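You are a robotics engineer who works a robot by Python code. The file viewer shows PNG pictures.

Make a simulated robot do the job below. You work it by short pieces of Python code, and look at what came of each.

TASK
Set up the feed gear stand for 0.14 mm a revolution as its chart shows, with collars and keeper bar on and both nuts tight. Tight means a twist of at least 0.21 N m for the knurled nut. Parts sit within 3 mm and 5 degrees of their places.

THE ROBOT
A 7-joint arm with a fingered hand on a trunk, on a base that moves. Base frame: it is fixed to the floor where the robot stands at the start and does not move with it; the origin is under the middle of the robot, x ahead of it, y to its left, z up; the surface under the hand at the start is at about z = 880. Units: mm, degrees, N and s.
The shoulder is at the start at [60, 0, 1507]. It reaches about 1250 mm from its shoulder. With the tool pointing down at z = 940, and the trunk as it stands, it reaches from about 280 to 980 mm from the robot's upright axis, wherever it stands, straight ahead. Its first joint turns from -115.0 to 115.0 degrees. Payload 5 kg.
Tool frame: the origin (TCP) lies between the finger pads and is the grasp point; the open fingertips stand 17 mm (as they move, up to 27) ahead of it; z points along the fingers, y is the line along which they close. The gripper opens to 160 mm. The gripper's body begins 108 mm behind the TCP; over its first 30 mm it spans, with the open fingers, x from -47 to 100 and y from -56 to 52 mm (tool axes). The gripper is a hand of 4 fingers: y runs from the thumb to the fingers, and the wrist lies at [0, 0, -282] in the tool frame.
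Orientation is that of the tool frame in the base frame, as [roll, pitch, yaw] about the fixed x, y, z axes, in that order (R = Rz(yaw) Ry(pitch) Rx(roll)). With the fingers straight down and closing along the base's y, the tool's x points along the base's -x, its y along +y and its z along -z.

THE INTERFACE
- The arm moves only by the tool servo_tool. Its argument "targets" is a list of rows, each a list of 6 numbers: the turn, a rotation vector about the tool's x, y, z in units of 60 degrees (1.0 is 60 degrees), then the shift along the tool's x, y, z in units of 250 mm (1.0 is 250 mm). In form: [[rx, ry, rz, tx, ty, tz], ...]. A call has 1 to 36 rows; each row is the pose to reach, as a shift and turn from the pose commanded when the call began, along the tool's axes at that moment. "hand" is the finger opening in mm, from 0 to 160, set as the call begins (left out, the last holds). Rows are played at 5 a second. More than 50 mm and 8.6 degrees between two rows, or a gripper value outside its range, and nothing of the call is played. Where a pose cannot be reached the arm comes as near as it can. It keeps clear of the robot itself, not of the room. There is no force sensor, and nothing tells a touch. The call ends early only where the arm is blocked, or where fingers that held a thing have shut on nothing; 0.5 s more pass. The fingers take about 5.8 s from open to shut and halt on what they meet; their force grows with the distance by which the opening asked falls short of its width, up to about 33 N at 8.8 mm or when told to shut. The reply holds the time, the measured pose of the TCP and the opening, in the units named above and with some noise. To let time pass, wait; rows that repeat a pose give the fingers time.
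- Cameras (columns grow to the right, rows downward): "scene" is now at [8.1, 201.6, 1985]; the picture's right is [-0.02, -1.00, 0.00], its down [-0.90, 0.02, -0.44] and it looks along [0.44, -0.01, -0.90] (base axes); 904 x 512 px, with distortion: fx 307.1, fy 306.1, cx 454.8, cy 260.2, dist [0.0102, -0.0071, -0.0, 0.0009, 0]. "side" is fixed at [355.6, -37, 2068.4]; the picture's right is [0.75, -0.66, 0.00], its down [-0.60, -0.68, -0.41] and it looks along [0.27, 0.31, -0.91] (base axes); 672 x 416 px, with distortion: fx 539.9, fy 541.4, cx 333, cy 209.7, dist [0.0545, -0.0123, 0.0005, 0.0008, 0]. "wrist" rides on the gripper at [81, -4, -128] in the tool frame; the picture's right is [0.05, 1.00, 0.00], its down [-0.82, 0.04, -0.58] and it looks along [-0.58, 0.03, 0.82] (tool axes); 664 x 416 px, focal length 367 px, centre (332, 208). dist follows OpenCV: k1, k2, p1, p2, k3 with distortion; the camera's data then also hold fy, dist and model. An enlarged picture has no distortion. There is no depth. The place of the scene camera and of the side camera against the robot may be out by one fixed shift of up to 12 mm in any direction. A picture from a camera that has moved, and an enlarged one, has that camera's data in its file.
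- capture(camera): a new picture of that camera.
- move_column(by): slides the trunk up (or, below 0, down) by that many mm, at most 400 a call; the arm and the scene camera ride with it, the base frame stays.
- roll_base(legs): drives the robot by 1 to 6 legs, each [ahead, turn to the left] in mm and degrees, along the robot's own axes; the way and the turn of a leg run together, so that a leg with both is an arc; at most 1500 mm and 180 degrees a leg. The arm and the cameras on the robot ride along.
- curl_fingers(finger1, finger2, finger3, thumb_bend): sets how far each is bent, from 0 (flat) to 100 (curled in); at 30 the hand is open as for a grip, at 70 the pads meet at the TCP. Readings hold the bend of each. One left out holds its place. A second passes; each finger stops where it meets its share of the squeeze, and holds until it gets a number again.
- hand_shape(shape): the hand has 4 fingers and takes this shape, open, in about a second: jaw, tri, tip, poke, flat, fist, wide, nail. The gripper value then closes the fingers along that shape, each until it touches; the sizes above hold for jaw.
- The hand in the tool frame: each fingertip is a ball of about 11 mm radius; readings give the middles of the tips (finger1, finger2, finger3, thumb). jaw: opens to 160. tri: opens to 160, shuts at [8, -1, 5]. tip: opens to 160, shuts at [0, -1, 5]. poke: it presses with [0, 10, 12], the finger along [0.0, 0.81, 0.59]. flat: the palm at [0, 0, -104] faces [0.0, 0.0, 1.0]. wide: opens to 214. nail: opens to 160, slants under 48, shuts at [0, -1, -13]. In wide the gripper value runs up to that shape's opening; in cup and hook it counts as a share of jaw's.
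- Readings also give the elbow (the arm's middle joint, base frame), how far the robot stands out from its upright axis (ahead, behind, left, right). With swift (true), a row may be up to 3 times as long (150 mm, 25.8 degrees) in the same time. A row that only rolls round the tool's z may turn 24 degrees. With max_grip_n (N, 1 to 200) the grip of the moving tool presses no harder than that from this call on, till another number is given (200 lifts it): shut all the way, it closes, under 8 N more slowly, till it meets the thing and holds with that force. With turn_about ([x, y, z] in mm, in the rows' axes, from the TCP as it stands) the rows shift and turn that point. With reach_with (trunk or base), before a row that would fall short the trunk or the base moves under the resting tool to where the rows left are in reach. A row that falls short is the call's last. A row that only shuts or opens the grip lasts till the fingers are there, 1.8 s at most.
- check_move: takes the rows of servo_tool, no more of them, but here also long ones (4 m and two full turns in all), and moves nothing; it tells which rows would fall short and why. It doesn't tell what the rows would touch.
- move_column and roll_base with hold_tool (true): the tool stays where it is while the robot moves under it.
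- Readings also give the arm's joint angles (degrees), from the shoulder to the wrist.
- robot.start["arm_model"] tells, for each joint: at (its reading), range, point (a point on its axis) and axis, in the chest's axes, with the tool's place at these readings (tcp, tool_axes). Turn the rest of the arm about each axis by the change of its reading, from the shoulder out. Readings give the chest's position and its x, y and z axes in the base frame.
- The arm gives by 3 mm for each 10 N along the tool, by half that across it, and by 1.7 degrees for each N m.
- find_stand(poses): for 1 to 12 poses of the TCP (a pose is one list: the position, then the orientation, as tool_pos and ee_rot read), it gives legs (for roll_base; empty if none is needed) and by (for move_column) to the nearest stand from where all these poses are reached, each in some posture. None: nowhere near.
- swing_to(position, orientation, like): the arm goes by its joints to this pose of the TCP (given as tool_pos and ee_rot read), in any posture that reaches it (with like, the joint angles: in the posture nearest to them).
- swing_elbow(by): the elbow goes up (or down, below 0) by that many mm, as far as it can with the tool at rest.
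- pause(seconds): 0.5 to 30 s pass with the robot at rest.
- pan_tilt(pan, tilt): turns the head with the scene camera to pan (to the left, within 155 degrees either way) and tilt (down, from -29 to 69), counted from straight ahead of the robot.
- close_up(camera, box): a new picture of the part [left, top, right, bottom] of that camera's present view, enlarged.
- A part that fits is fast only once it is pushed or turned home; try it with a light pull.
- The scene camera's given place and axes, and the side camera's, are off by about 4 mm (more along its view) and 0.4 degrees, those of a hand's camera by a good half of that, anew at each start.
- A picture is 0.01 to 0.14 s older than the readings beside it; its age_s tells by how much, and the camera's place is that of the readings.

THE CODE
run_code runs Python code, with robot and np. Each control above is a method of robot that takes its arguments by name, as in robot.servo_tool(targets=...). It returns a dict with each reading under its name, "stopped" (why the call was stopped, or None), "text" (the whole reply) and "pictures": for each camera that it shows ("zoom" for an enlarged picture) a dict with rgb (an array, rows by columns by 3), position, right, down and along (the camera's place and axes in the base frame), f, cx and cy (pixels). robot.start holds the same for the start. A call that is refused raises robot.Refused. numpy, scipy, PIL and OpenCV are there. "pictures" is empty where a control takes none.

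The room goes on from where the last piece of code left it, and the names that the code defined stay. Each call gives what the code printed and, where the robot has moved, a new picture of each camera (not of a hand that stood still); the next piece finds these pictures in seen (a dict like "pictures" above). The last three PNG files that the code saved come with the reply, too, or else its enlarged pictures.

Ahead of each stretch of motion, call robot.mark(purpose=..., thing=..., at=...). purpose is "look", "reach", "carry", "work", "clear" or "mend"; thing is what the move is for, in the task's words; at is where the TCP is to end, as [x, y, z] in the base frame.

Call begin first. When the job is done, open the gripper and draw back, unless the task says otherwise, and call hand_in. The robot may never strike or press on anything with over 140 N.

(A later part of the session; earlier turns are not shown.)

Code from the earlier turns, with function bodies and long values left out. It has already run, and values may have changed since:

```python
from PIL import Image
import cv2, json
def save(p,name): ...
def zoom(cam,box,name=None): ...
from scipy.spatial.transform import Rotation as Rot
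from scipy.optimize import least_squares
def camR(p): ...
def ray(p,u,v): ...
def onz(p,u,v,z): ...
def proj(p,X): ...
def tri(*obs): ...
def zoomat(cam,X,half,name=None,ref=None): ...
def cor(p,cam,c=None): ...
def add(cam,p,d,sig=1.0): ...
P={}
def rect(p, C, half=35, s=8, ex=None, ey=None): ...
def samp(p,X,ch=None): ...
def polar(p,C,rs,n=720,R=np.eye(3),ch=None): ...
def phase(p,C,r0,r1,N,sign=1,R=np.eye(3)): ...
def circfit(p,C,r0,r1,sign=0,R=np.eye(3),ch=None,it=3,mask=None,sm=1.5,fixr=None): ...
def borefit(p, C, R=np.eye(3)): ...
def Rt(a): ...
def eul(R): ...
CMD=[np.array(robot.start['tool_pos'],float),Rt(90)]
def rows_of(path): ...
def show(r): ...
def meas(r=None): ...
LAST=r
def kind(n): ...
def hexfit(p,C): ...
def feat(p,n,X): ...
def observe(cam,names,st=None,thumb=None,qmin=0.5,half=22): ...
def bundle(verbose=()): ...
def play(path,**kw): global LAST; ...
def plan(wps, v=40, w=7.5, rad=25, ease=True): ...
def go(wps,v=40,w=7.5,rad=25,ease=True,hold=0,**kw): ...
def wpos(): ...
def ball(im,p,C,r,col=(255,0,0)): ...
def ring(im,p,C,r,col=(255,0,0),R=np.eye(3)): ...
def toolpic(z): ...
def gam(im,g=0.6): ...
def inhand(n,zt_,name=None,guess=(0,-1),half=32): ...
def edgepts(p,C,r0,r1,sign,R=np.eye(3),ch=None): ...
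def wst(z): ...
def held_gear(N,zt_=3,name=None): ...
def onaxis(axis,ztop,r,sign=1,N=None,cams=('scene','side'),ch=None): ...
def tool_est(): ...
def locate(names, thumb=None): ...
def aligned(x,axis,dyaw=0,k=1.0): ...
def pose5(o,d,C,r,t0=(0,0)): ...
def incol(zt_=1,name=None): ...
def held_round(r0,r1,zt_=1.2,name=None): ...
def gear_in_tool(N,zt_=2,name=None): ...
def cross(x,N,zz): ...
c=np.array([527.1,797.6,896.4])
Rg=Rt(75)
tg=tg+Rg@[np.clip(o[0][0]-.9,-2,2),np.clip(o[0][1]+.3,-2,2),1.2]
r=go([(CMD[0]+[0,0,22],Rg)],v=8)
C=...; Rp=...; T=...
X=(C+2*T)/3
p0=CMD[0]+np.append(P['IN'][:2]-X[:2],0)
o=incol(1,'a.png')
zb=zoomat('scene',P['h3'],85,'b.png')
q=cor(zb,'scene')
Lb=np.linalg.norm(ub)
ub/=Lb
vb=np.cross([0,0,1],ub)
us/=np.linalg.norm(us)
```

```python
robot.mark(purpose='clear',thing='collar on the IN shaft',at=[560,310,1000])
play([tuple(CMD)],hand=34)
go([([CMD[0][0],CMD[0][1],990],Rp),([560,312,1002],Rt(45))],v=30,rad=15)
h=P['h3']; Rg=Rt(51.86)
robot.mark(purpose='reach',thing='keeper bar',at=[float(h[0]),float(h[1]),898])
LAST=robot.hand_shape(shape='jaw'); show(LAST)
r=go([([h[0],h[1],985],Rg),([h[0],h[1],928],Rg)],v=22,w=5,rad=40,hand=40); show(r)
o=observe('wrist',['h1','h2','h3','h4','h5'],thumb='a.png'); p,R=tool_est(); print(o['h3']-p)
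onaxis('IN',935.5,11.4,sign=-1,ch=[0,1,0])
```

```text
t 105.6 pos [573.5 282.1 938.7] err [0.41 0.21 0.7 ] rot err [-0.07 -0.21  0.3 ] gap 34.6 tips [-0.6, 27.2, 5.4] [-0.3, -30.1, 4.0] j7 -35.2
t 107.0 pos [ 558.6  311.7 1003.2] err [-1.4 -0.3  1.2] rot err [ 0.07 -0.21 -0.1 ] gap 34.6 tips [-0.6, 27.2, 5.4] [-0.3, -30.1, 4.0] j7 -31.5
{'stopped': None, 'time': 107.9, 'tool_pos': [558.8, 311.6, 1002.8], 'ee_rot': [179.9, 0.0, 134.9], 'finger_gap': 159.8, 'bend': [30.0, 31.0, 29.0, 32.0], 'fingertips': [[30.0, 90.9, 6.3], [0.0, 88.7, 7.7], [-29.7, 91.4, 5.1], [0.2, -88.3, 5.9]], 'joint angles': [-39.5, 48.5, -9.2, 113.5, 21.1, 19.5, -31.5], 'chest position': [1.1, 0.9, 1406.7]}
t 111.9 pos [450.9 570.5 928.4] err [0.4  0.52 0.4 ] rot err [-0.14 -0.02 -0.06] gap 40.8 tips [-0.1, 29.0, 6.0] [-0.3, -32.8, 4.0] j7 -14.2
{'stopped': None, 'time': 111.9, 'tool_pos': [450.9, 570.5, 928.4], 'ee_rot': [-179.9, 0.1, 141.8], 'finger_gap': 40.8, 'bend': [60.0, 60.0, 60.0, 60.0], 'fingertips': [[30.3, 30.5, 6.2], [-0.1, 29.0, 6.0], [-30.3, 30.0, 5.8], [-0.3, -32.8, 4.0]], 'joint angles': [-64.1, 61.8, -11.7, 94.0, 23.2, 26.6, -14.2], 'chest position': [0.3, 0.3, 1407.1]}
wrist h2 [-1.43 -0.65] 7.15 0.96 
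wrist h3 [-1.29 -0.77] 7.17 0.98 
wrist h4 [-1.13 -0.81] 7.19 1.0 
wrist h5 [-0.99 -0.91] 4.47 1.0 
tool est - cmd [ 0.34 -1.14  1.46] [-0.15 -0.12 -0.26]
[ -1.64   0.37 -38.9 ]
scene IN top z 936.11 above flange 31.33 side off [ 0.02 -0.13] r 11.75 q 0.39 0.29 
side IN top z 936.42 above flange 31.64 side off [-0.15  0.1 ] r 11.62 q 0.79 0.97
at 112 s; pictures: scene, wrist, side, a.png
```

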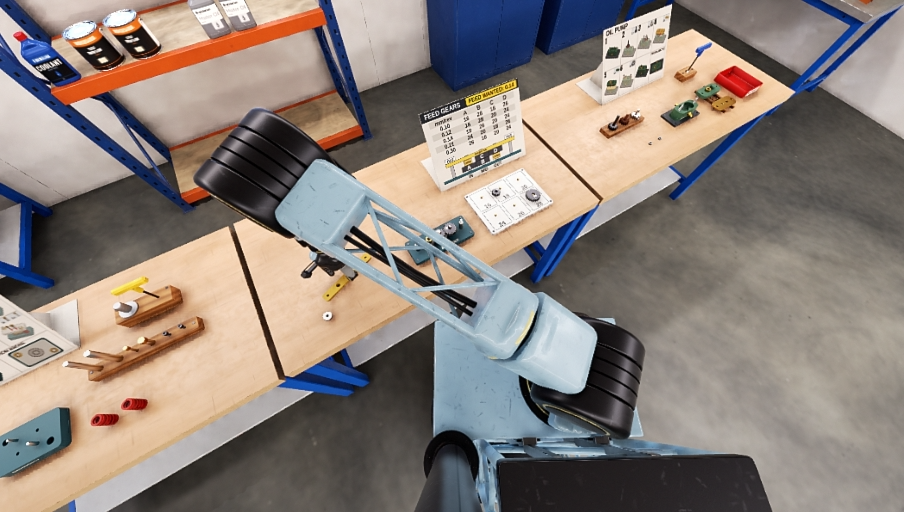

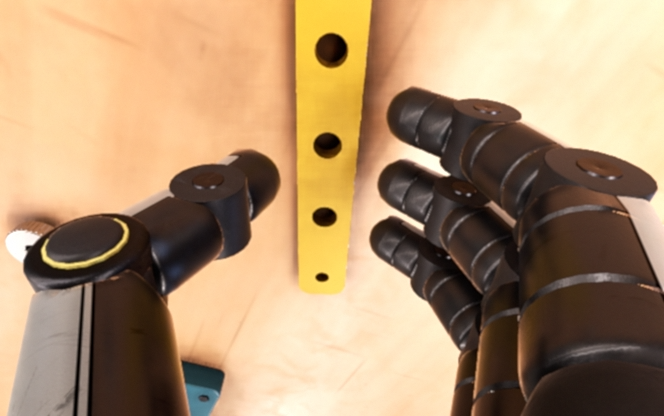

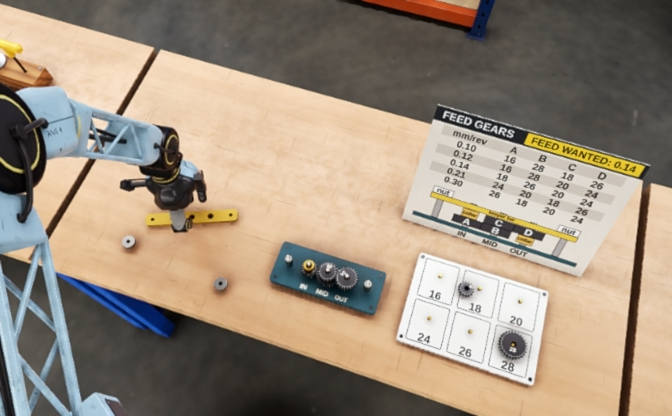

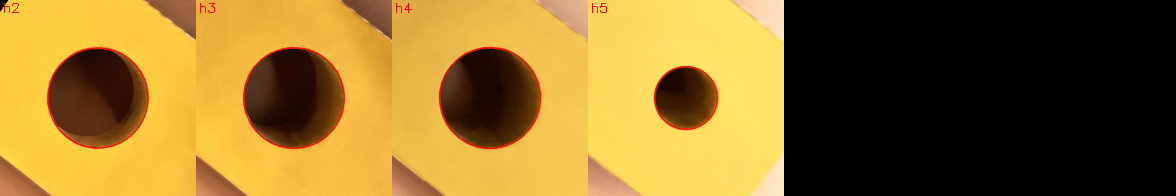

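```python
Rg=Rt(52.0); tg=np.array([h[0]-1.0,h[1]+.2,897.0])
go([(tg+[0,0,16],Rg),(tg,Rg)],v=11)
r=play([(tg,Rg)],hand=0,max_grip_n=15); show(r)
HS={'h1':-91.92,'h2':-43.96,'h3':0,'h4':43.96,'h5':91.92}
def barfit(views,C,u):
    # views: list of (camera, corrector, hole names)
    ob=[]
    for cam,fn,ns in views:
        for n in ns:
            X=C+u*HS[n]; z=zoomat(cam,X,22); q=fn(z); rr=4.45 if n in('h1','h5') else 7.13
            o=circfit(q,X,rr*.35,rr+4,0,ch=[.5,.5,-1]); o2=max([circfit(q,o[0],rr-1,rr+1,0,ch=c_) for c_ in ([.5,.5,-1],None)],key=lambda o:o[2])
            print(cam,n,o2[0],round(o2[1],2),round(o2[2],2))
            if o2[2]>.5 and abs(o2[1]-rr)<.5: ob.append((q,n,proj(q,o2[0]),.07 if cam=='wrist' else .2))
    def U(x): return np.array([np.cos(x[3])*np.cos(x[4]),np.sin(x[3])*np.cos(x[4]),np.sin(x[4])])
    def f(x):
        r=[]
        for q,n,uv,s in ob:
            o,d=ray(q,*uv); r.append(np.cross(x[:3]+U(x)*HS[n]-o,d)/s)
        return np.concatenate(r)
    s=least_squares(f,list(C)+[np.arctan2(u[1],u[0]),0],loss='soft_l1',f_scale=2)
    print('bar',s.x[:3],'yaw,pitch',np.degrees(s.x[3:]),'res',round(np.abs(s.fun).max(),2)); return s.x[:3],U(s.x)
def bar_in_tool():
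    p,R=tool_est(); C,u=barfit([('wrist',wst,['h2','h3','h4','h5'])],p+R@[0,-.5,8],-R[:,0]); print('in tool',R.T@(C-p),np.degrees(R.T@u)[1:]); return C,u
bar_in_tool(); zoom('wrist',[200,60,460,300],'b.png')
robot.mark(purpose='carry',thing='keeper bar onto the stand',at=[593.3,242.3,956])
r=go([(tg+[0,0,14],Rg)],v=6); show(r)
bar_in_tool(); zoom('wrist',[200,60,460,300],'a.png');
```

```text
t 113.3 pos [449.9 569.6 898.6] err [ 0.4  -0.58  1.6 ] rot err [-0.   0.   0.1] gap 40.8 tips [-0.1, 29.0, 6.0] [-0.3, -32.8, 4.0] j7 -14.5
t 115.1 pos [449.8 569.5 898.5] err [ 0.3  -0.68  1.5 ] rot err [-0.14 -0.02  0.1 ] gap 26.3 tips [0.1, 21.5, 6.1] [0.2, -26.7, 3.9] j7 -14.5
{'stopped': None, 'time': 115.1, 'tool_pos': [449.8, 569.5, 898.5], 'ee_rot': [-179.9, 0.1, 142.1], 'finger_gap': 26.3, 'bend': [64.0, 64.0, 64.0, 63.0], 'fingertips': [[29.7, 21.5, 5.9], [0.1, 21.5, 6.1], [-30.5, 21.5, 5.4], [0.2, -26.7, 3.9]], 'joint angles': [-63.4, 64.7, -10.7, 92.6, 23.1, 25.0, -14.5], 'chest position': [0.1, 0.2, 1407.1]}
tool est - cmd [-0.53 -1.91  1.84] [-0.1   0.04  0.05]
wrist h2 [413.04 595.37 890.81] 7.1 1.0
wrist h3 [447.49 568.15 890.84] 7.16 1.0
wrist h4 [481.83 540.96 890.86] 7.11 1.0
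wrist h5 [519.24 511.43 890.89] 4.38 1.0
bar [447.49 568.14 890.83] yaw,pitch [-38.33  -0.19] res 0.25
in tool [ 1.08 -1.    8.01] [-0.37  0.22]
STOPPED time: 116.5
tool_pos: [449.6, 570.2, 912.2]
ee_rot: [-179.9, 0.1, 142.0]
finger_gap: 11.6
shape: jaw
bend: [66.0, 67.0, 67.0, 67.0]
fingertips: [[29.8, 18.0, 6.5], [0.6, 16.2, 6.6], [-30.6, 15.4, 7.6], [0.1, -20.3, 3.6]]
joint angles: [-63.6, 63.4, -10.9, 93.2, 22.8, 25.6, -14.3]
elbow: [276.1, 412.8, 1591.5]
joints allow a turn about the tool's z of: [220.0, -220.0]
trunk travel left (down, up): [-762.0, 228.0]
robot x, y, heading: [0.5, 1.2, -0.2]
stands out: [525.0, 310.0, 650.0, 350.0]
chest position: [0.4, 0.4, 1407.1]
chest axes: [[1.0, 0.0, -0.0002], [0.0, 1.0, -0.0003], [0.0002, 0.0003, 1.0]]
head pan, tilt: [-1.4, 63.8]
stopped in row 5: the held thing left the tool; the commanded pose is now the measured one
t 116.5 pos [449.6 570.2 912.2] err [0.1  0.02 1.2 ] rot err [-0.14 -0.02 -0.  ] gap 11.6 tips [0.6, 16.2, 6.6] [0.1, -20.3, 3.6] j7 -14.3
{'stopped': 'stopped in row 5: the held thing left the tool; the commanded pose is now the measured one', 'time': 116.5, 'tool_pos': [449.6, 570.2, 912.2], 'ee_rot': [-179.9, 0.1, 142.0], 'finger_gap': 11.6, 'bend': [66.0, 67.0, 67.0, 67.0], 'fingertips': [[29.8, 18.0, 6.5], [0.6, 16.2, 6.6], [-30.6, 15.4, 7.6], [0.1, -20.3, 3.6]], 'joint angles': [-63.6, 63.4, -10.9, 93.2, 22.8, 25.6, -14.3], 'chest position': [0.4, 0.4, 1407.1]}
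tool est - cmd [ 0.15 -1.23  1.18] [-0.14 -0.14  0.02]
wrist h2 [410.16 598.13 904.03] 6.48 0.99
wrist h3 [450.86 570.3  904.18] 7.16 0.35
wrist h4 [483.12 543.81 904.34] 7.31 0.24
wrist h5 [522.11 511.16 904.5 ] 4.08 0.3
Traceback (most recent call last):
  File "code49", line 28, in <module>
    bar_in_tool(); zoom('wrist',[200,60,460,300],'a.png');
    ~~~~~~~~~~~^^
  File "code49", line 24, in bar_in_tool
    p,R=tool_est(); C,u=barfit([('wrist',wst,['h2','h3','h4','h5'])],p+R@[0,-.5,8],-R[:,0]); print('in tool',R.T@(C-p),np.degrees(R.T@u)[1:]); return C,u
                        ~~~~~~^^^^^^^^^^^^^^^^^^^^^^^^^^^^^^^^^^^^^^^^^^^^^^^^^^^^^^^^^^^^^
  File "code49", line 21, in barfit
    s=least_squares(f,list(C)+[np.arctan2(u[1],u[0]),0],loss='soft_l1',f_scale=2)
  File "code49", line 20, in f
    return np.concatenate(r)
           ~~~~~~~~~~~~~~^^^
ValueError: need at least one array to concatenate
at 117 s; pictures: scene, wrist, side, b.png
```

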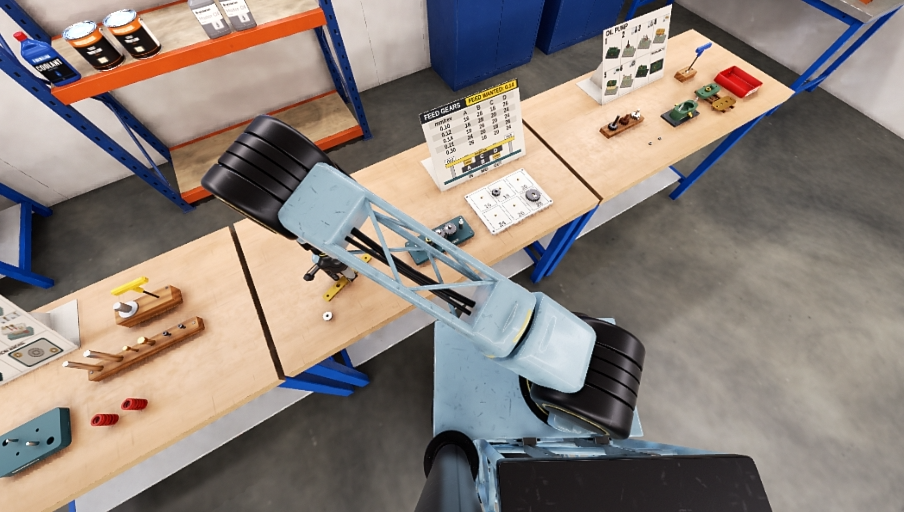

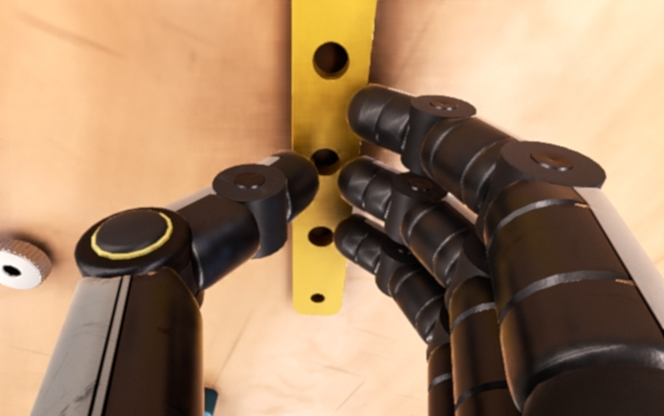

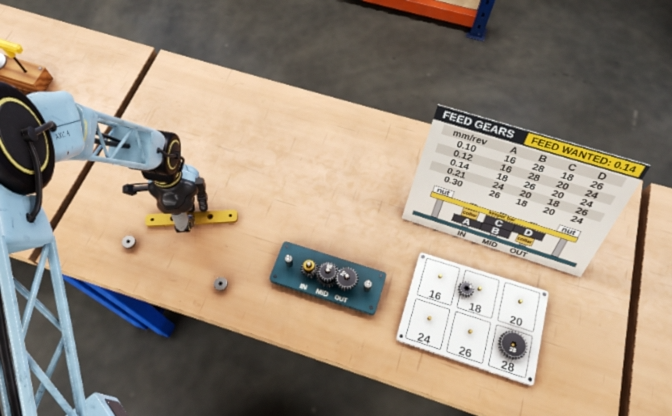

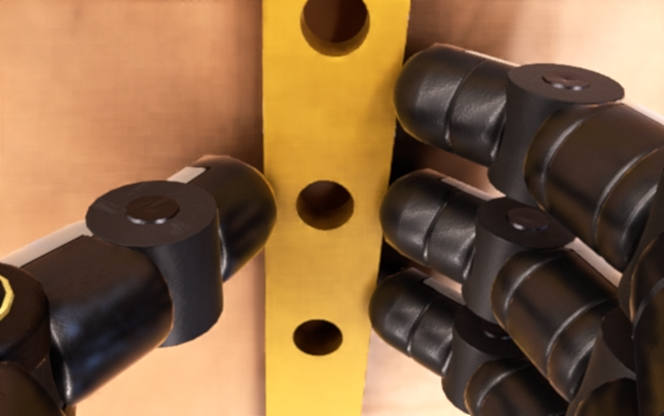

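```python
CMD[0],CMD[1]=meas()
robot.mark(purpose='mend',thing='keeper bar, grip anew with the nails',at=[449,570,900])
go([([449.3,570.3,925],Rg)],v=10)
LAST=robot.hand_shape(shape='nail'); show(LAST)
n_=max(2,int((LAST['finger_gap']-40)/27/0.2)-3)
path=[(np.array([449.3,570.3,925-12*(i+1)/n_]),Rg) for i in range(n_)]
r=play(path,hand=40); show(r)
Image.fromarray(gam(zoom('wrist',[180,80,480,300])['rgb'],.55)).resize((1328,832),Image.BICUBIC).save('a.png')
Image.fromarray(gam(zoomat('side',CMD[0]+[0,0,10],60)['rgb'],.6)).save('b.png');Image.fromarray(gam(zoomat('scene',CMD[0]+[0,0,10],60)['rgb'],.6)).save('c.png')
```

```text
t 118.0 pos [450.5 571.1 924.3] err [ 1.2  0.8 -0.7] rot err [-0.14 -0.02 -0.  ] gap 0.0 tips [-0.3, 9.2, 7.0] [0.2, -10.7, 5.0] j7 -14.0
{'stopped': None, 'time': 118.9, 'tool_pos': [450.4, 570.9, 924.2], 'ee_rot': [-180.0, 0.1, 142.1], 'finger_gap': 158.8, 'bend': [6.0, 33.0, 7.0, 31.0], 'fingertips': [[30.3, 119.9, -10.5], [0.7, 85.9, 8.1], [-30.0, 117.7, -8.5], [-0.6, -86.7, 7.8]], 'joint angles': [-63.8, 62.2, -11.2, 93.8, 22.5, 26.3, -14.0], 'chest position': [0.3, 0.4, 1407.1]}
t 126.0 pos [449.6 570.6 912.4] err [ 0.3  0.3 -0.6] rot err [-0.06 -0.08  0.1 ] gap 39.8 tips [-0.3, 31.0, -11.8] [1.0, -32.8, -14.9] j7 -14.0
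{'stopped': None, 'time': 126.0, 'tool_pos': [449.6, 570.6, 912.4], 'ee_rot': [-180.0, 0.1, 142.1], 'finger_gap': 39.8, 'bend': [1.0, 65.0, 1.0, 50.0], 'fingertips': [[30.1, 125.2, -15.7], [-0.3, 31.0, -11.8], [-31.1, 124.9, -14.7], [1.0, -32.8, -14.9]], 'joint angles': [-63.6, 63.2, -10.8, 93.4, 22.6, 25.6, -14.0], 'chest position': [0.3, 0.4, 1407.1]}
at 126 s; pictures: scene, wrist, side, a.png, b.png, c.png
```

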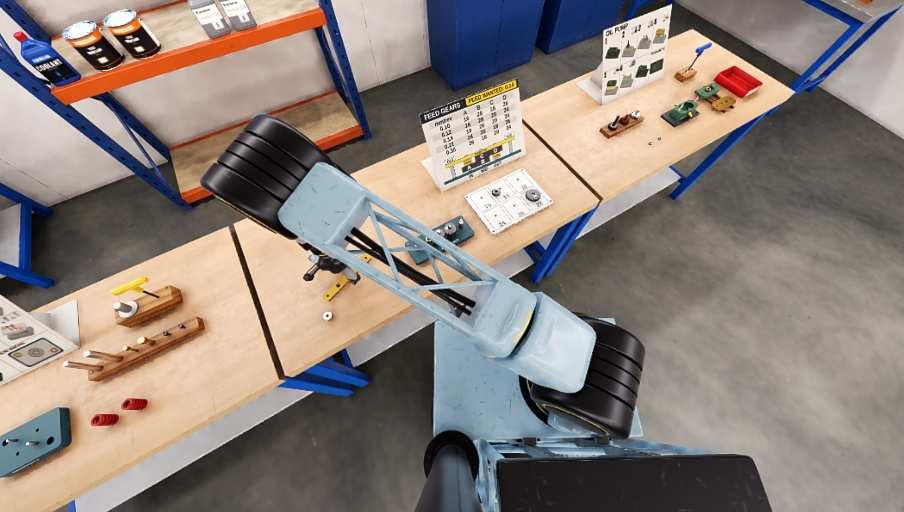

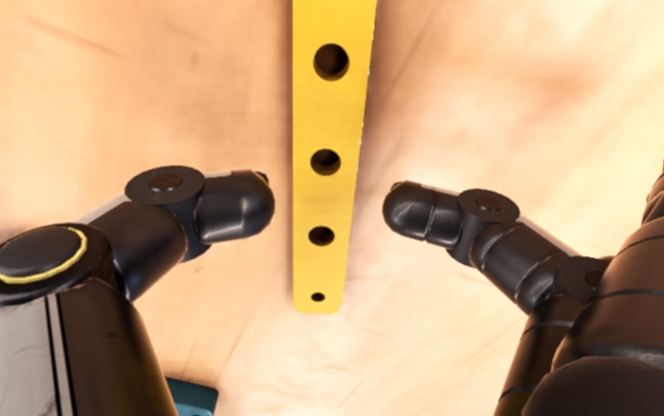

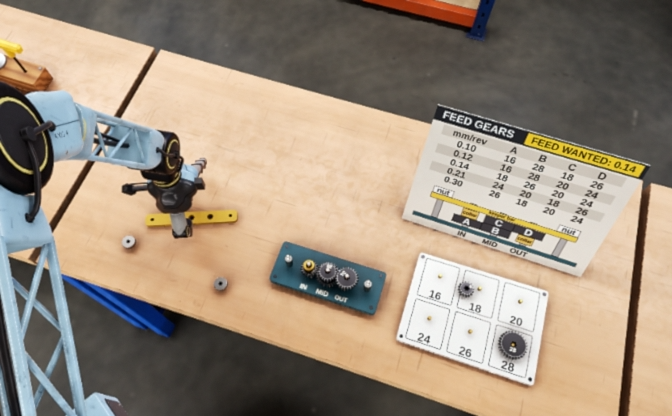

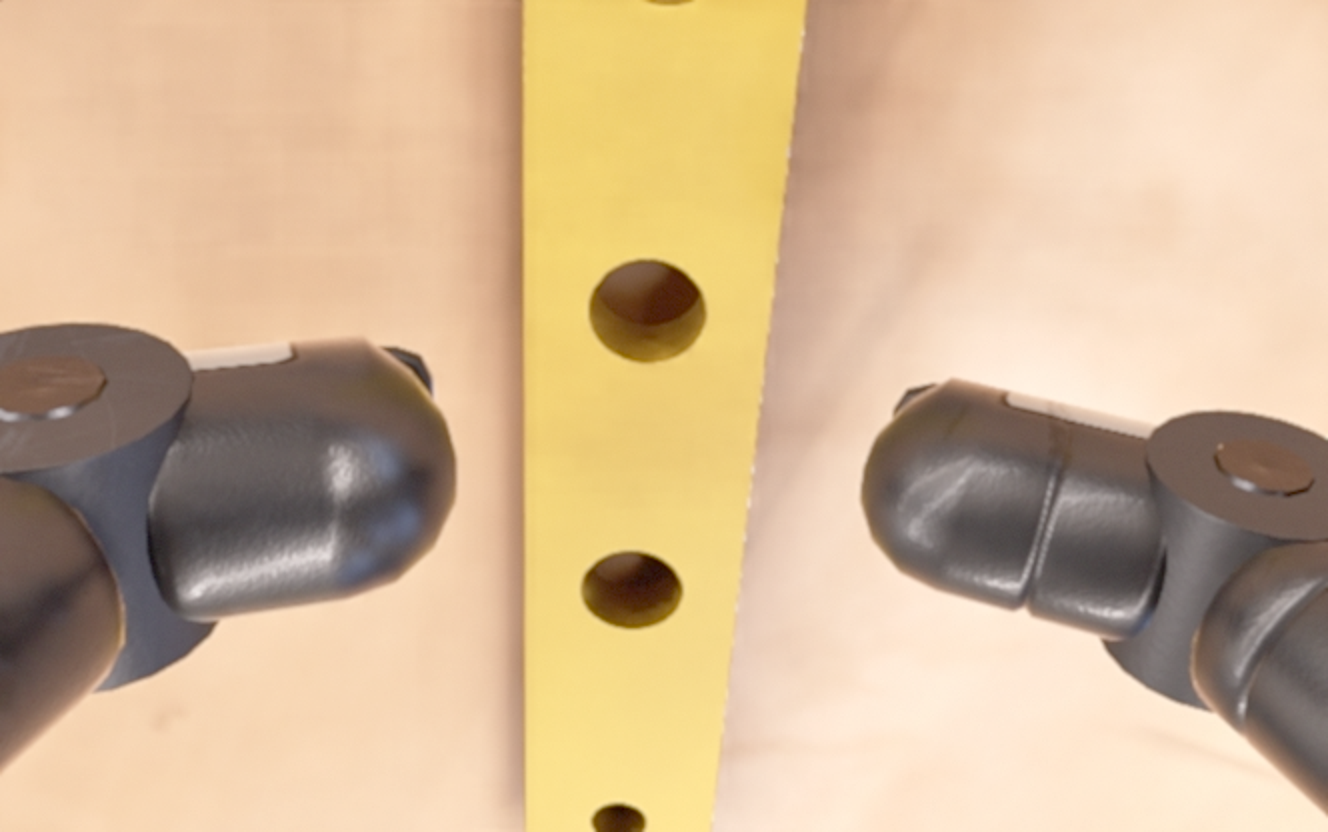

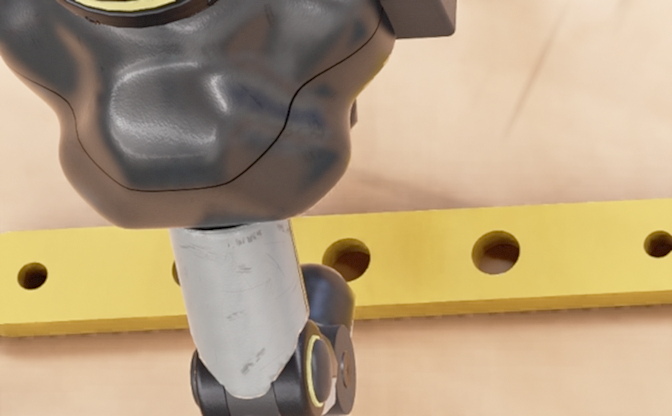

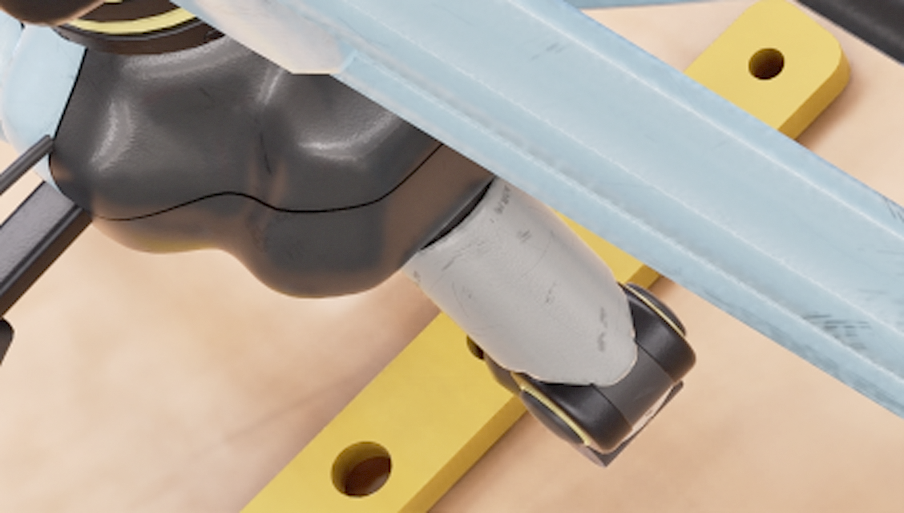

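```python
p,R=tool_est(); C,u=barfit([('wrist',wst,['h2','h3','h4','h5'])],np.array([449,569.5,890.7]),ub); print(R.T@(C-p),C-p)
a_bar=np.degrees(np.arctan2(u[1],u[0]))+90; Rg=Rt(a_bar-.1)
tg=np.array([CMD[0][0]+C[0]-p[0],CMD[0][1]+C[1]-p[1],879.5])
go([(tg+[0,0,16],Rg),(tg,Rg)],v=9)
def bar_in_tool(z0=-9):
    p,R=tool_est(); C,u=barfit([('wrist',wst,['h2','h3','h4','h5'])],p+R@[0,0,z0],-R[:,0]); print('in tool',R.T@(C-p),np.degrees(R.T@u)[1:]); return C,u
show(LAST); bar_in_tool(); Image.fromarray(gam(zoom('wrist',[220,130,440,280])['rgb'],.6)).save('b.png')
```

```text
tool est - cmd [-0.06 -0.08 -0.25] [-0.11 -0.05  0.03]
wrist h2 [413.18 597.16 890.7 ] 7.08 1.0
wrist h3 [447.38 569.91 890.7 ] 7.1 1.0
wrist h4 [481.56 542.68 890.7 ] 7.08 1.0
wrist h5 [518.79 513.04 890.7 ] 4.34 1.0
bar [447.68 569.68 890.01] yaw,pitch [-38.53  -0.11] res 0.11
[ 0.94 -1.36 22.74] [ -1.56  -0.54 -22.74]
t 127.6 pos [447.6 569.  879.5] err [-0.14 -0.76  0.  ] rot err [-0.28 -0.03  0.23] gap 40.4 tips [-0.3, 31.0, -11.8] [1.0, -32.8, -14.9] j7 -13.6
{'stopped': None, 'time': 127.6, 'tool_pos': [447.6, 569.0, 879.5], 'ee_rot': [-179.8, 0.2, 141.6], 'finger_gap': 40.4, 'bend': [1.0, 65.0, 1.0, 50.0], 'fingertips': [[30.1, 125.2, -15.7], [-0.3, 31.0, -11.8], [-31.1, 124.9, -14.7], [1.0, -32.8, -14.9]], 'joint angles': [-63.1, 66.6, -10.0, 91.5, 22.8, 24.1, -13.6], 'chest position': [0.3, 0.3, 1407.1]}
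tool est - cmd [ 0.29 -1.65  0.6 ] [-0.25 -0.08  0.32]
wrist h2 [414.01 595.25 888.93] 7.28 1.0
wrist h3 [449.16 567.4  889.1 ] 7.28 1.0
wrist h4 [484.27 539.62 889.27] 7.31 1.0
wrist h5 [522.46 509.4  889.45] 4.53 1.0
bar [447.79 568.44 891.56] yaw,pitch [-38.36   0.04] res 0.13
in tool [  0.36   0.08 -11.47] [-0.05  0.18]
at 128 s; pictures: scene, wrist, side, b.png
```

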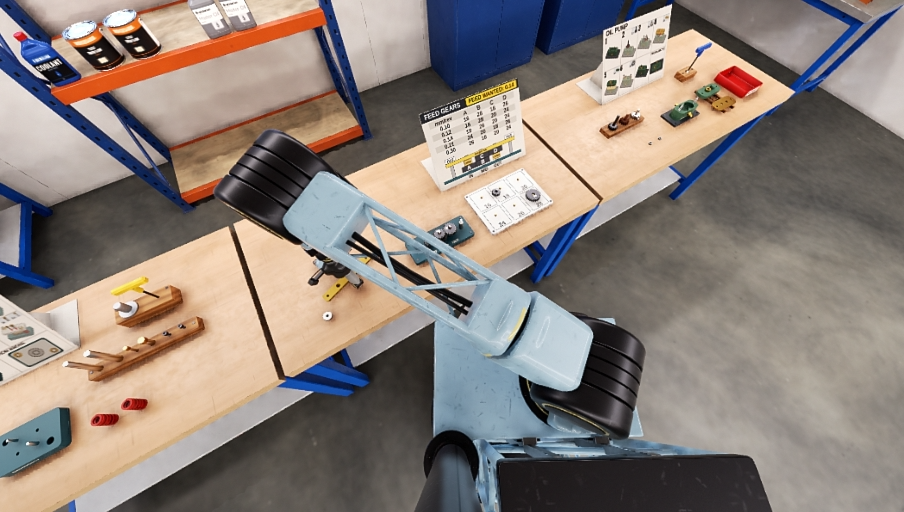

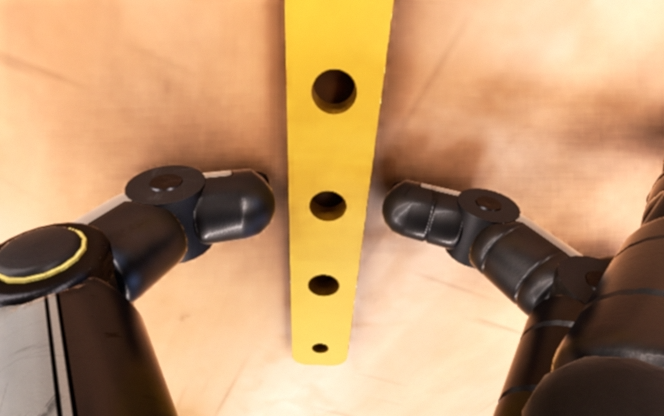

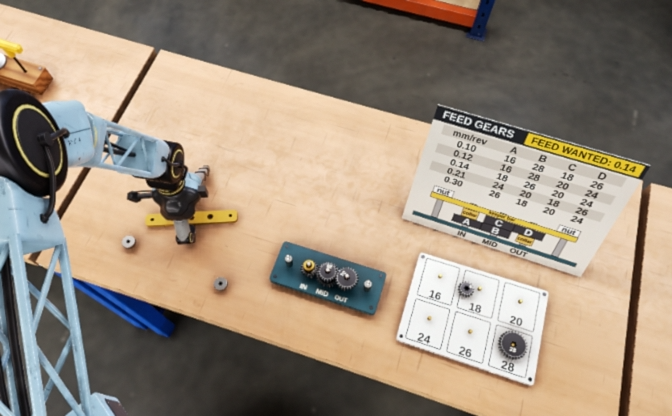

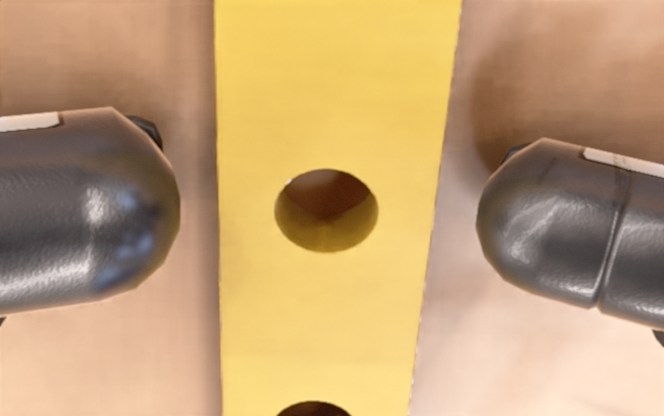

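```python
tg=CMD[0]+Rg@[0.2,0,1.5]
r=play([(tg,Rg)]*6,hand=0,max_grip_n=8); show(r)
bar_in_tool(-11); Image.fromarray(gam(zoom('wrist',[220,130,440,280])['rgb'],.6)).save('b.png')
```

```text
t 129.3 pos [449.8 571.6 879.1] err [2.22 1.71 1.1 ] rot err [ 0.64 -0.64  0.23] gap 24.2 tips [0.3, 20.6, -12.2] [0.9, -26.6, -14.1] j7 -13.8
{'stopped': None, 'time': 129.3, 'tool_pos': [449.8, 571.6, 879.1], 'ee_rot': [179.1, 0.1, 141.6], 'finger_gap': 24.2, 'bend': [9.0, 70.0, 9.0, 53.0], 'fingertips': [[30.0, 116.4, -7.8], [0.3, 20.6, -12.2], [-30.3, 116.2, -7.6], [0.9, -26.6, -14.1]], 'joint angles': [-62.9, 66.4, -9.7, 92.0, 22.9, 22.7, -13.8], 'chest position': [0.2, 0.3, 1407.1]}
tool est - cmd [2.9  1.08 1.11] [ 0.55 -0.73  0.2 ]
wrist h2 [415.11 597.58 889.93] 7.14 1.0
wrist h3 [449.54 570.23 890.11] 7.16 1.0
wrist h4 [483.82 542.96 890.28] 7.1 1.0
wrist h5 [521.16 513.29 890.47] 4.43 1.0
bar [449.46 570.28 890.22] yaw,pitch [-38.47   0.02] res 0.16
in tool [  0.33  -1.01 -11.13] [-0.04  0.21]
at 129 s; pictures: scene, wrist, side, b.png
```

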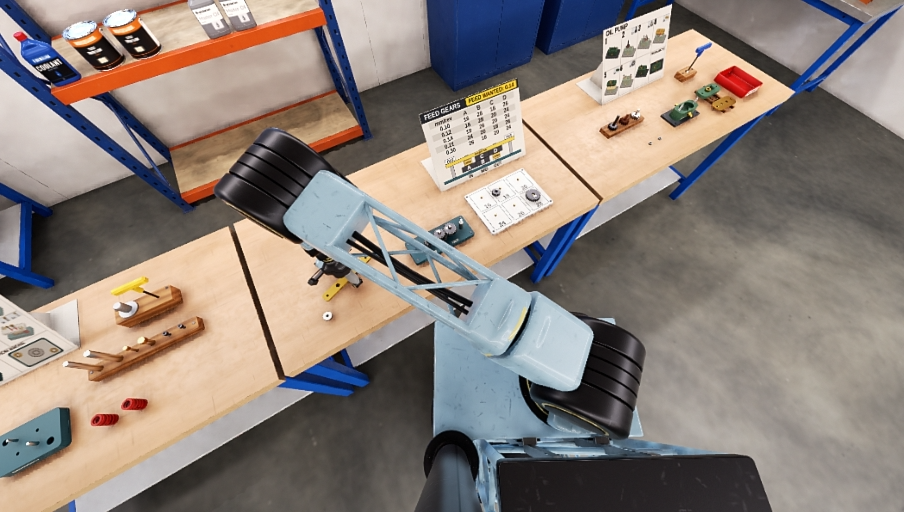

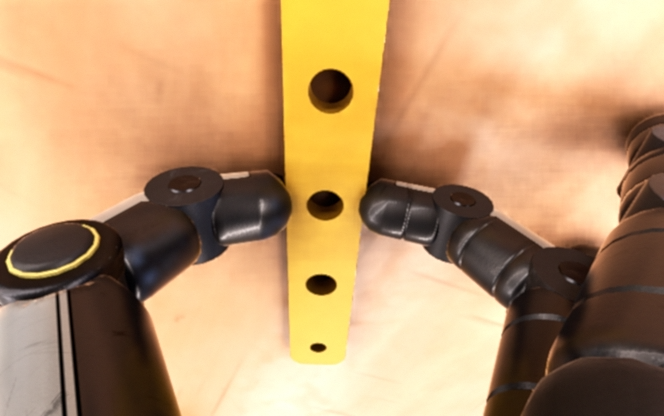

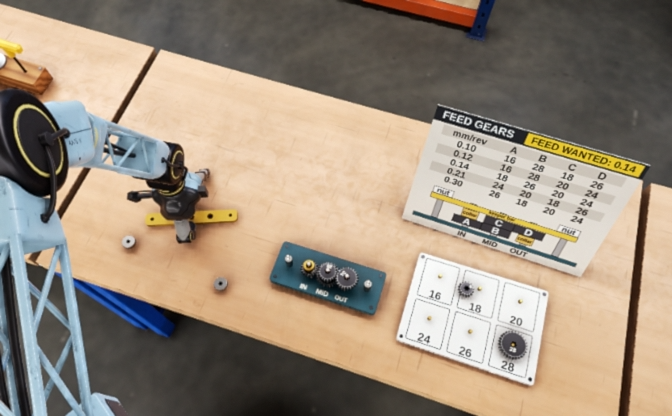

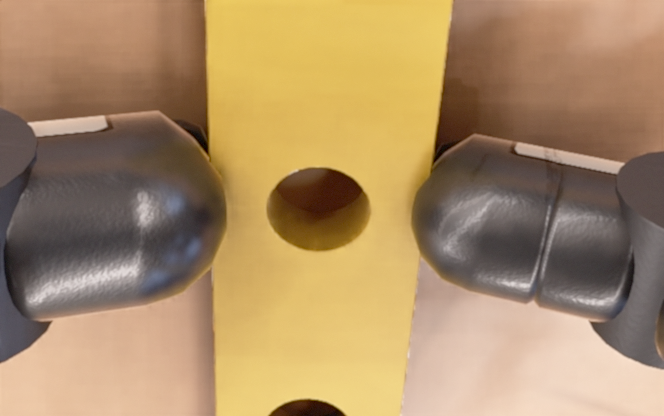

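```python
robot.mark(purpose='carry',thing='keeper bar onto the stand',at=[593.3,242.3,937])
r=go([(CMD[0]+[0,0,13],Rg)],v=6); show(r)
if r['stopped']: CMD[0],CMD[1]=meas()
Image.fromarray(gam(zoom('wrist',[220,130,440,280])['rgb'],.6)).save('b.png')
zoomat('side',CMD[0]+[0,0,5],85,'a.png')
try: bar_in_tool(-10)
except Exception as e: print(e)
```

```text
t 130.8 pos [448.7 570.2 890.1] err [ 1.12  0.31 -0.9 ] rot err [ 0.19 -0.41  0.13] gap 21.5 tips [-0.3, 20.0, -11.4] [0.3, -26.5, -14.2] j7 -13.6
{'stopped': None, 'time': 130.8, 'tool_pos': [448.7, 570.2, 890.1], 'ee_rot': [179.6, 0.2, 141.5], 'finger_gap': 21.5, 'bend': [24.0, 71.0, 24.0, 53.0], 'fingertips': [[30.5, 98.5, 3.3], [-0.3, 20.0, -11.4], [-29.9, 98.0, 2.6], [0.3, -26.5, -14.2]], 'joint angles': [-63.1, 65.2, -10.0, 92.6, 22.6, 23.7, -13.6], 'chest position': [0.3, 0.4, 1407.1]}
tool est - cmd [ 0.53  0.7  -0.09] [ 0.2  -0.32  0.13]
wrist h2 [410.96 596.28 900.81] 6.88 0.44
wrist h3 [445.66 569.41 900.91] 6.49 0.42
wrist h4 [478.98 543.58 901.01] 7.14 0.26
wrist h5 [522.64 509.96 901.12] 4.39 0.31
need at least one array to concatenate
at 131 s; pictures: scene, wrist, side, b.png, a.png
```

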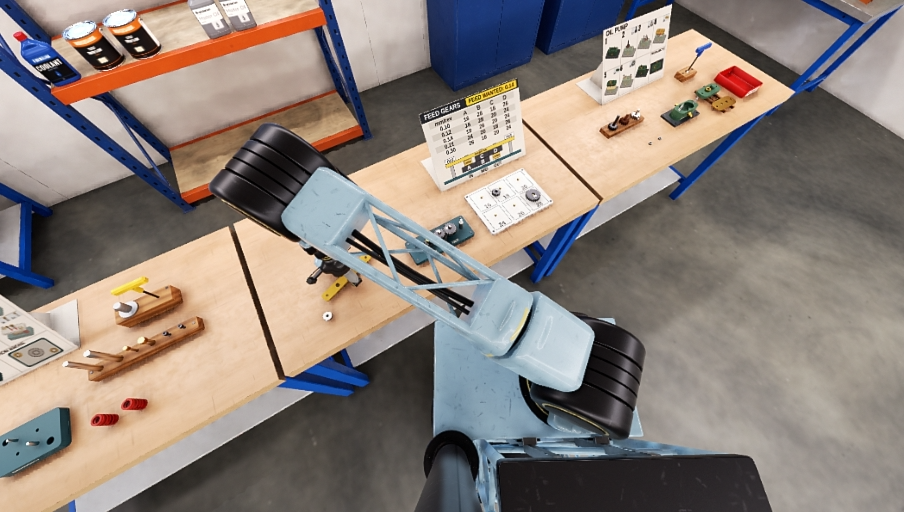

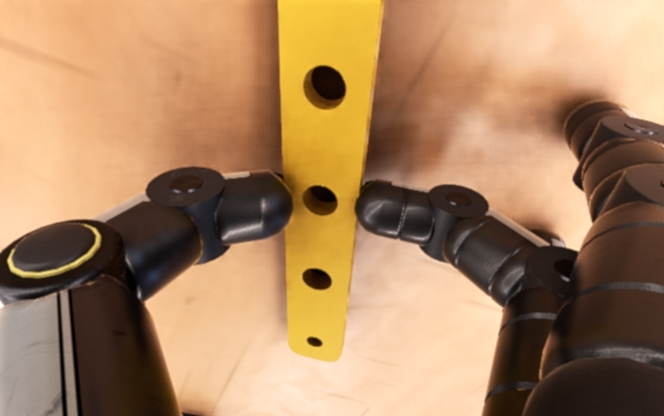

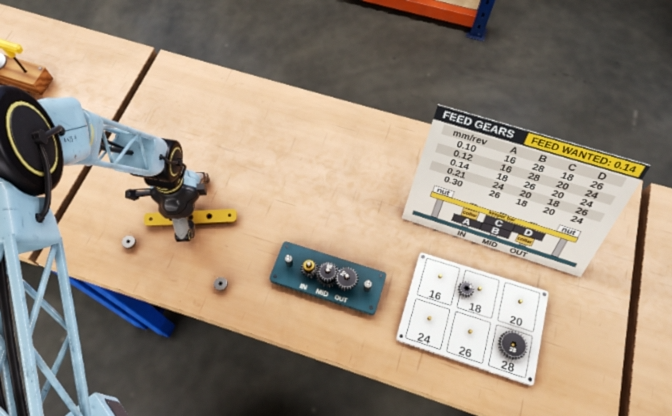

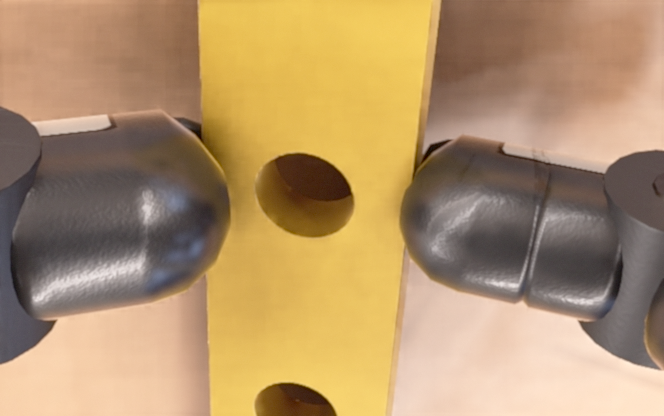

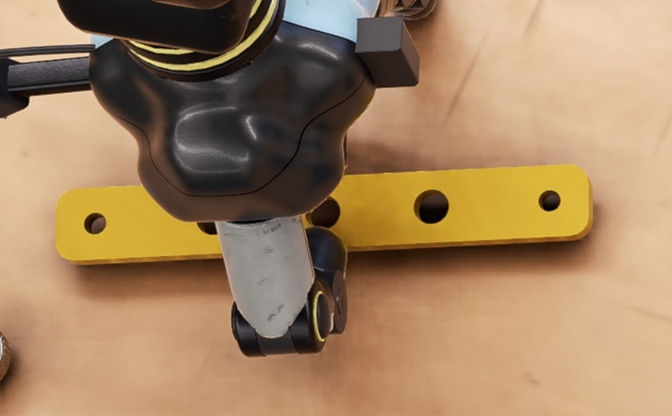

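```python
def barR(x): return Rot.from_euler('xyz',x[3:6],degrees=True).as_matrix()   # roll, pitch, yaw ; x axis from h1 to h5
HR={n:(4.42 if n in('h1','h5') else 7.12) for n in HS}
def bar6(views,x0,thumb=None):
    x=np.array(x0,float); Z=[]
    for cam,fn,ns in views:
        for n in ns: Z.append((cam,n,fn(zoomat(cam,x[:3]+barR(x)[:,0]*HS[n],22))))
    for it in range(3):
        E=[]; B=barR(x); info=[]
        for cam,n,q in Z:
            X=x[:3]+B[:,0]*HS[n]; rr=HR[n]
            o=circfit(q,X,rr*.35,rr+4,1,B,ch=[.5,.5,-1]) if it==0 else circfit(q,X,rr-1.5,rr+1.5,1,B,ch=[.5,.5,-1])
            info.append((cam,n,round(o[1],2),round(o[2],2)))
            if it>0 and (o[2]<.45 or abs(o[1]-rr)>.5): continue
            E.append((n,*edgepts(q,o[0],o[1]-1.3,o[1]+1.3,1,B,ch=[.5,.5,-1]),1 if cam=='wrist' else (.3 if it else .02)))
        def f(x):
            B=barR(x); r=[]
            for n,o,d,w in E:
                C=x[:3]+B[:,0]*HS[n]; X=o+d*(((C-o)@B[:,2])/(d@B[:,2]))[:,None]; e=np.linalg.norm(X-C,axis=1)-HR[n]; r.append(w*(e-.8*np.median(e)))
            return np.concatenate(r)
        s=least_squares(f,x,loss='soft_l1',f_scale=.3); s=least_squares(f,s.x,loss='cauchy',f_scale=.08); x=s.x
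    print('bar',x,'med',round(np.median(np.abs(s.fun)),3),[(a,b,float(c),float(d)) for a,b,c,d in info])
    if thumb:
        B=barR(x); ims=[]
        for cam,n,q in Z:
            im=rect(q,x[:3]+B[:,0]*HS[n],18,6,B[:,0],B[:,1]).copy(); cv2.circle(im,(108*16-8,108*16-8),int(HR[n]*6*16),(255,0,0),1,cv2.LINE_AA,4); ims.append(im)
        Image.fromarray(np.hstack(ims)).save(thumb)
    return x
def bar_tool(x):
    p,R=tool_est(); B=R.T@barR(x); C=R.T@(x[:3]-p)
    print('in tool',C,'corners(y,z)',[np.round((C+B@[0,a,b])[1:],1) for a,b in((-15,0),(-15,-10),(15,0),(15,-10))]); return C,B
xb=bar6([('wrist',wst,['h2','h3','h4','h5'])],[446.5,568.5,898,14,0,-38.5],'a.png'); bar_tool(xb)
print([ (xb[:3]+barR(xb)@[a,b,-10])[2].round(1) for a in(-105,105) for b in (-15,15)])
```

```text
bar [445.76 568.49 898.97  13.39   0.24 -38.54] med 0.029 [('wrist', 'h2', 7.12, 1.0), ('wrist', 'h3', 7.14, 0.96), ('wrist', 'h4', 7.16, 0.98), ('wrist', 'h5', 4.38, 1.0)]
tool est - cmd [ 0.53  0.7  -0.09] [ 0.2  -0.32  0.13]
in tool [ 0.52 -3.06 -8.08] corners(y,z) [array([-17.7,  -4.7]), array([-15.4,   5. ]), array([ 11.6, -11.5]), array([13.8, -1.7])]
[np.float64(886.2), np.float64(893.2), np.float64(885.3), np.float64(892.3)]
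at 131 s; pictures: a.png
```

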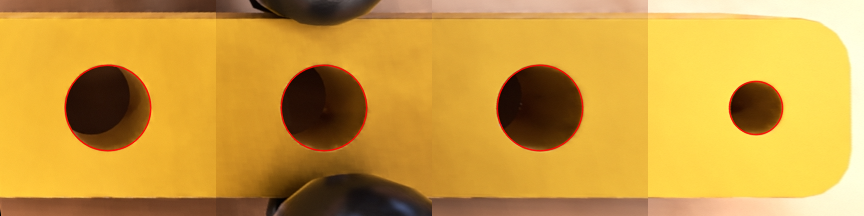

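```python
def bar_goal(x,C,yaw,kp=1.0):
    D=Rot.from_euler('xyz',[0,x[4]*(1-kp),yaw],degrees=True).as_matrix()@barR(x).T
    return np.array(C)+D@(CMD[0]-x[:3]),D@CMD[1]
Cl,Bl=bar_tool(xb)
p1,R1=bar_goal(xb,[449,565,940],-39.5)
path=[(CMD[0]+[0,0,1.5],CMD[1]),(CMD[0]+[0,0,4],CMD[1])]
sv=CMD[0].copy(); CMD[0]=sv+[0,0,4]; path+=plan([(p1,R1)],v=7,w=2.5); CMD[0]=sv
r=play(path,max_grip_n=11); show(r)
if r['stopped']: CMD[0],CMD[1]=meas()
def bar_guess():
    p,R=meas(); return np.concatenate([p+R@Cl,eul(R@Bl)])
xb=bar6([('wrist',wst,['h2','h3','h4','h5'])],bar_guess(),'a.png'); Cl,Bl=bar_tool(xb)
Image.fromarray(gam(zoom('wrist',[220,130,440,280])['rgb'],.6)).save('b.png')
```

```text
tool est - cmd [ 0.53  0.7  -0.09] [ 0.2  -0.32  0.13]
in tool [ 0.52 -3.06 -8.08] corners(y,z) [array([-17.7,  -4.7]), array([-15.4,   5. ]), array([ 11.6, -11.5]), array([13.8, -1.7])]
t 133.5 pos [450.9 564.4 930. ] err [ 1.24 -0.47 -1.73] rot err [-0.05  0.11  0.03] gap 21.0 tips [-0.3, 20.0, -11.4] [0.3, -26.5, -14.2] j7 -8.7
{'stopped': None, 'time': 133.5, 'tool_pos': [450.9, 564.4, 930.0], 'ee_rot': [-166.5, 0.2, 140.5], 'finger_gap': 21.0, 'bend': [27.0, 71.0, 27.0, 54.0], 'fingertips': [[29.7, 94.8, 4.3], [-0.3, 20.0, -11.4], [-30.8, 94.9, 3.8], [0.3, -26.5, -14.2]], 'joint angles': [-63.9, 66.5, -13.7, 82.7, 19.1, 46.8, -8.7], 'chest position': [0.3, 0.3, 1407.1]}
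bar [449.54 563.38 939.09  -0.96   0.09 -39.46] med 0.04 [('wrist', 'h2', 7.17, 0.99), ('wrist', 'h3', 7.24, 0.8), ('wrist', 'h4', 7.22, 0.97), ('wrist', 'h5', 4.37, 1.0)]
tool est - cmd [ 0.9 -1.2 -1. ] [-0.02  0.05  0.17]
in tool [ 0.57 -2.8  -7.93] corners(y,z) [array([-17.4,  -4.7]), array([-15.3,   5.1]), array([ 11.9, -11.2]), array([14. , -1.4])]
at 133 s; pictures: scene, wrist, side, a.png, b.png
```

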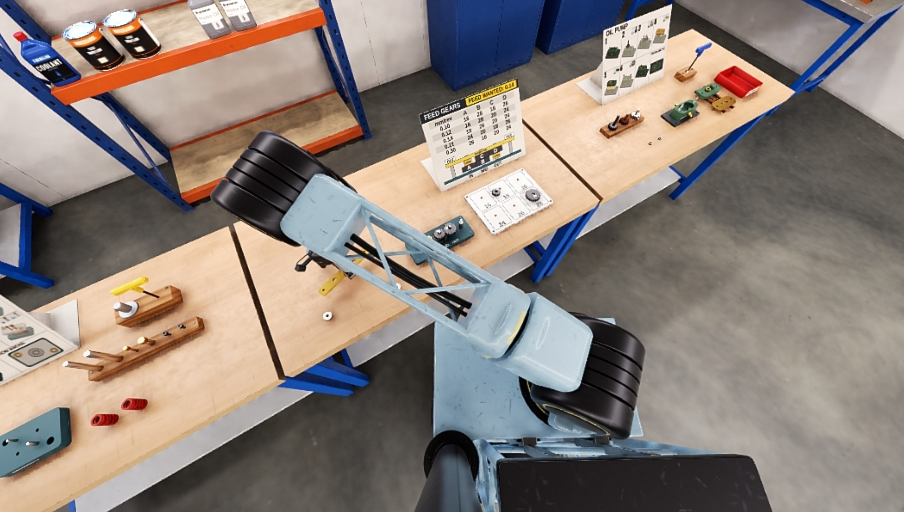

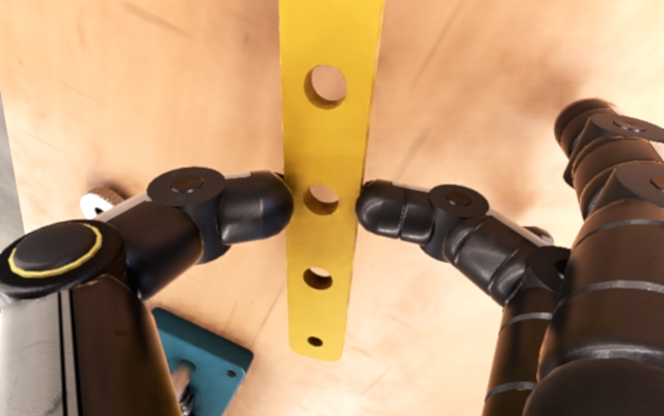

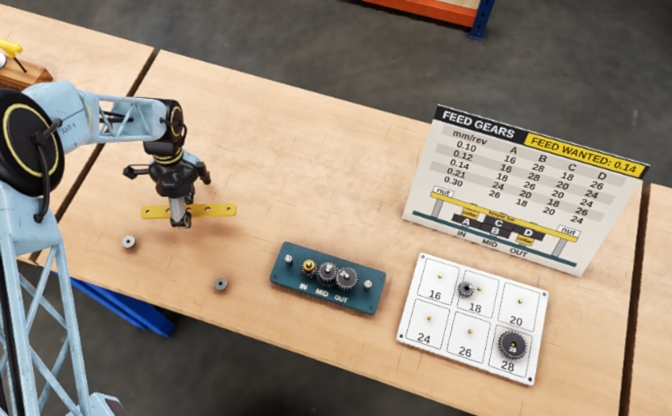

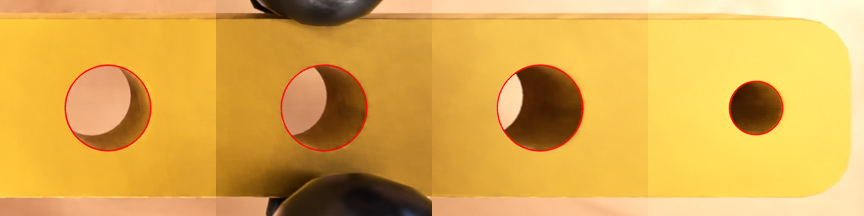

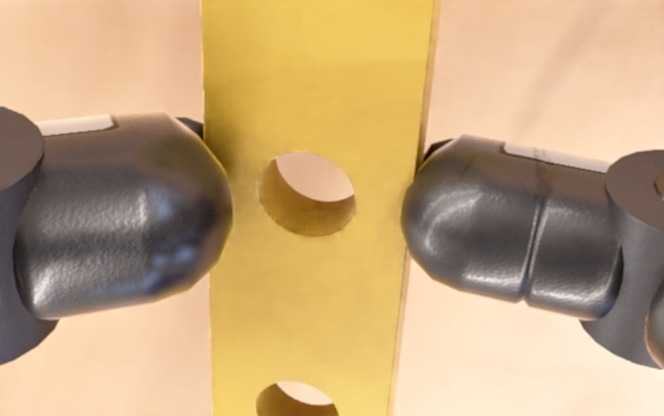

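```python
m=P['MID']
w1=bar_goal(xb,[458,545,992],-42); w2=bar_goal(xb,[m[0],m[1],994],-60.03); w3=bar_goal(xb,[m[0],m[1],972],-60.03)
r=go([w1,w2,w3],v=24,w=2.5,rad=35)
if r['stopped']: CMD[0],CMD[1]=meas()
zz=zoomat('scene',m,80,'b.png'); zd=zoomat('side',m,80,'c.png')
observe('wrist',['b2','b3','t4','t1','g16']); locate(['IN','postL','shL','shR'],'a.png')
```

```text
t 137.7 pos [596.2 242.1 964.6] err [ 2.11 -1.61 -0.06] rot err [0.03 0.22 0.3 ] gap 21.0 tips [-0.3, 20.0, -11.4] [0.3, -26.5, -14.2] j7 -24.3
wrist b2 [ 0.07 -0.56] 3.96 0.92 
wrist b3 [ 0.21 -0.29] 4.23 0.33 REJ
wrist t4 [ 0.08 -1.58] 3.98 0.63 
wrist t1 [-0.01 -0.41] 4.81 0.32 REJ
IN [ 0.39 -3.5 ] 3.48 0.31
shR [3.53 3.17] 7.6 0.47
station [-4.51 -0.24  0.06  0.   -0.01  0.  ] res [0.03 0.01]
at 138 s; pictures: scene, wrist, side, b.png, c.png, a.png
```

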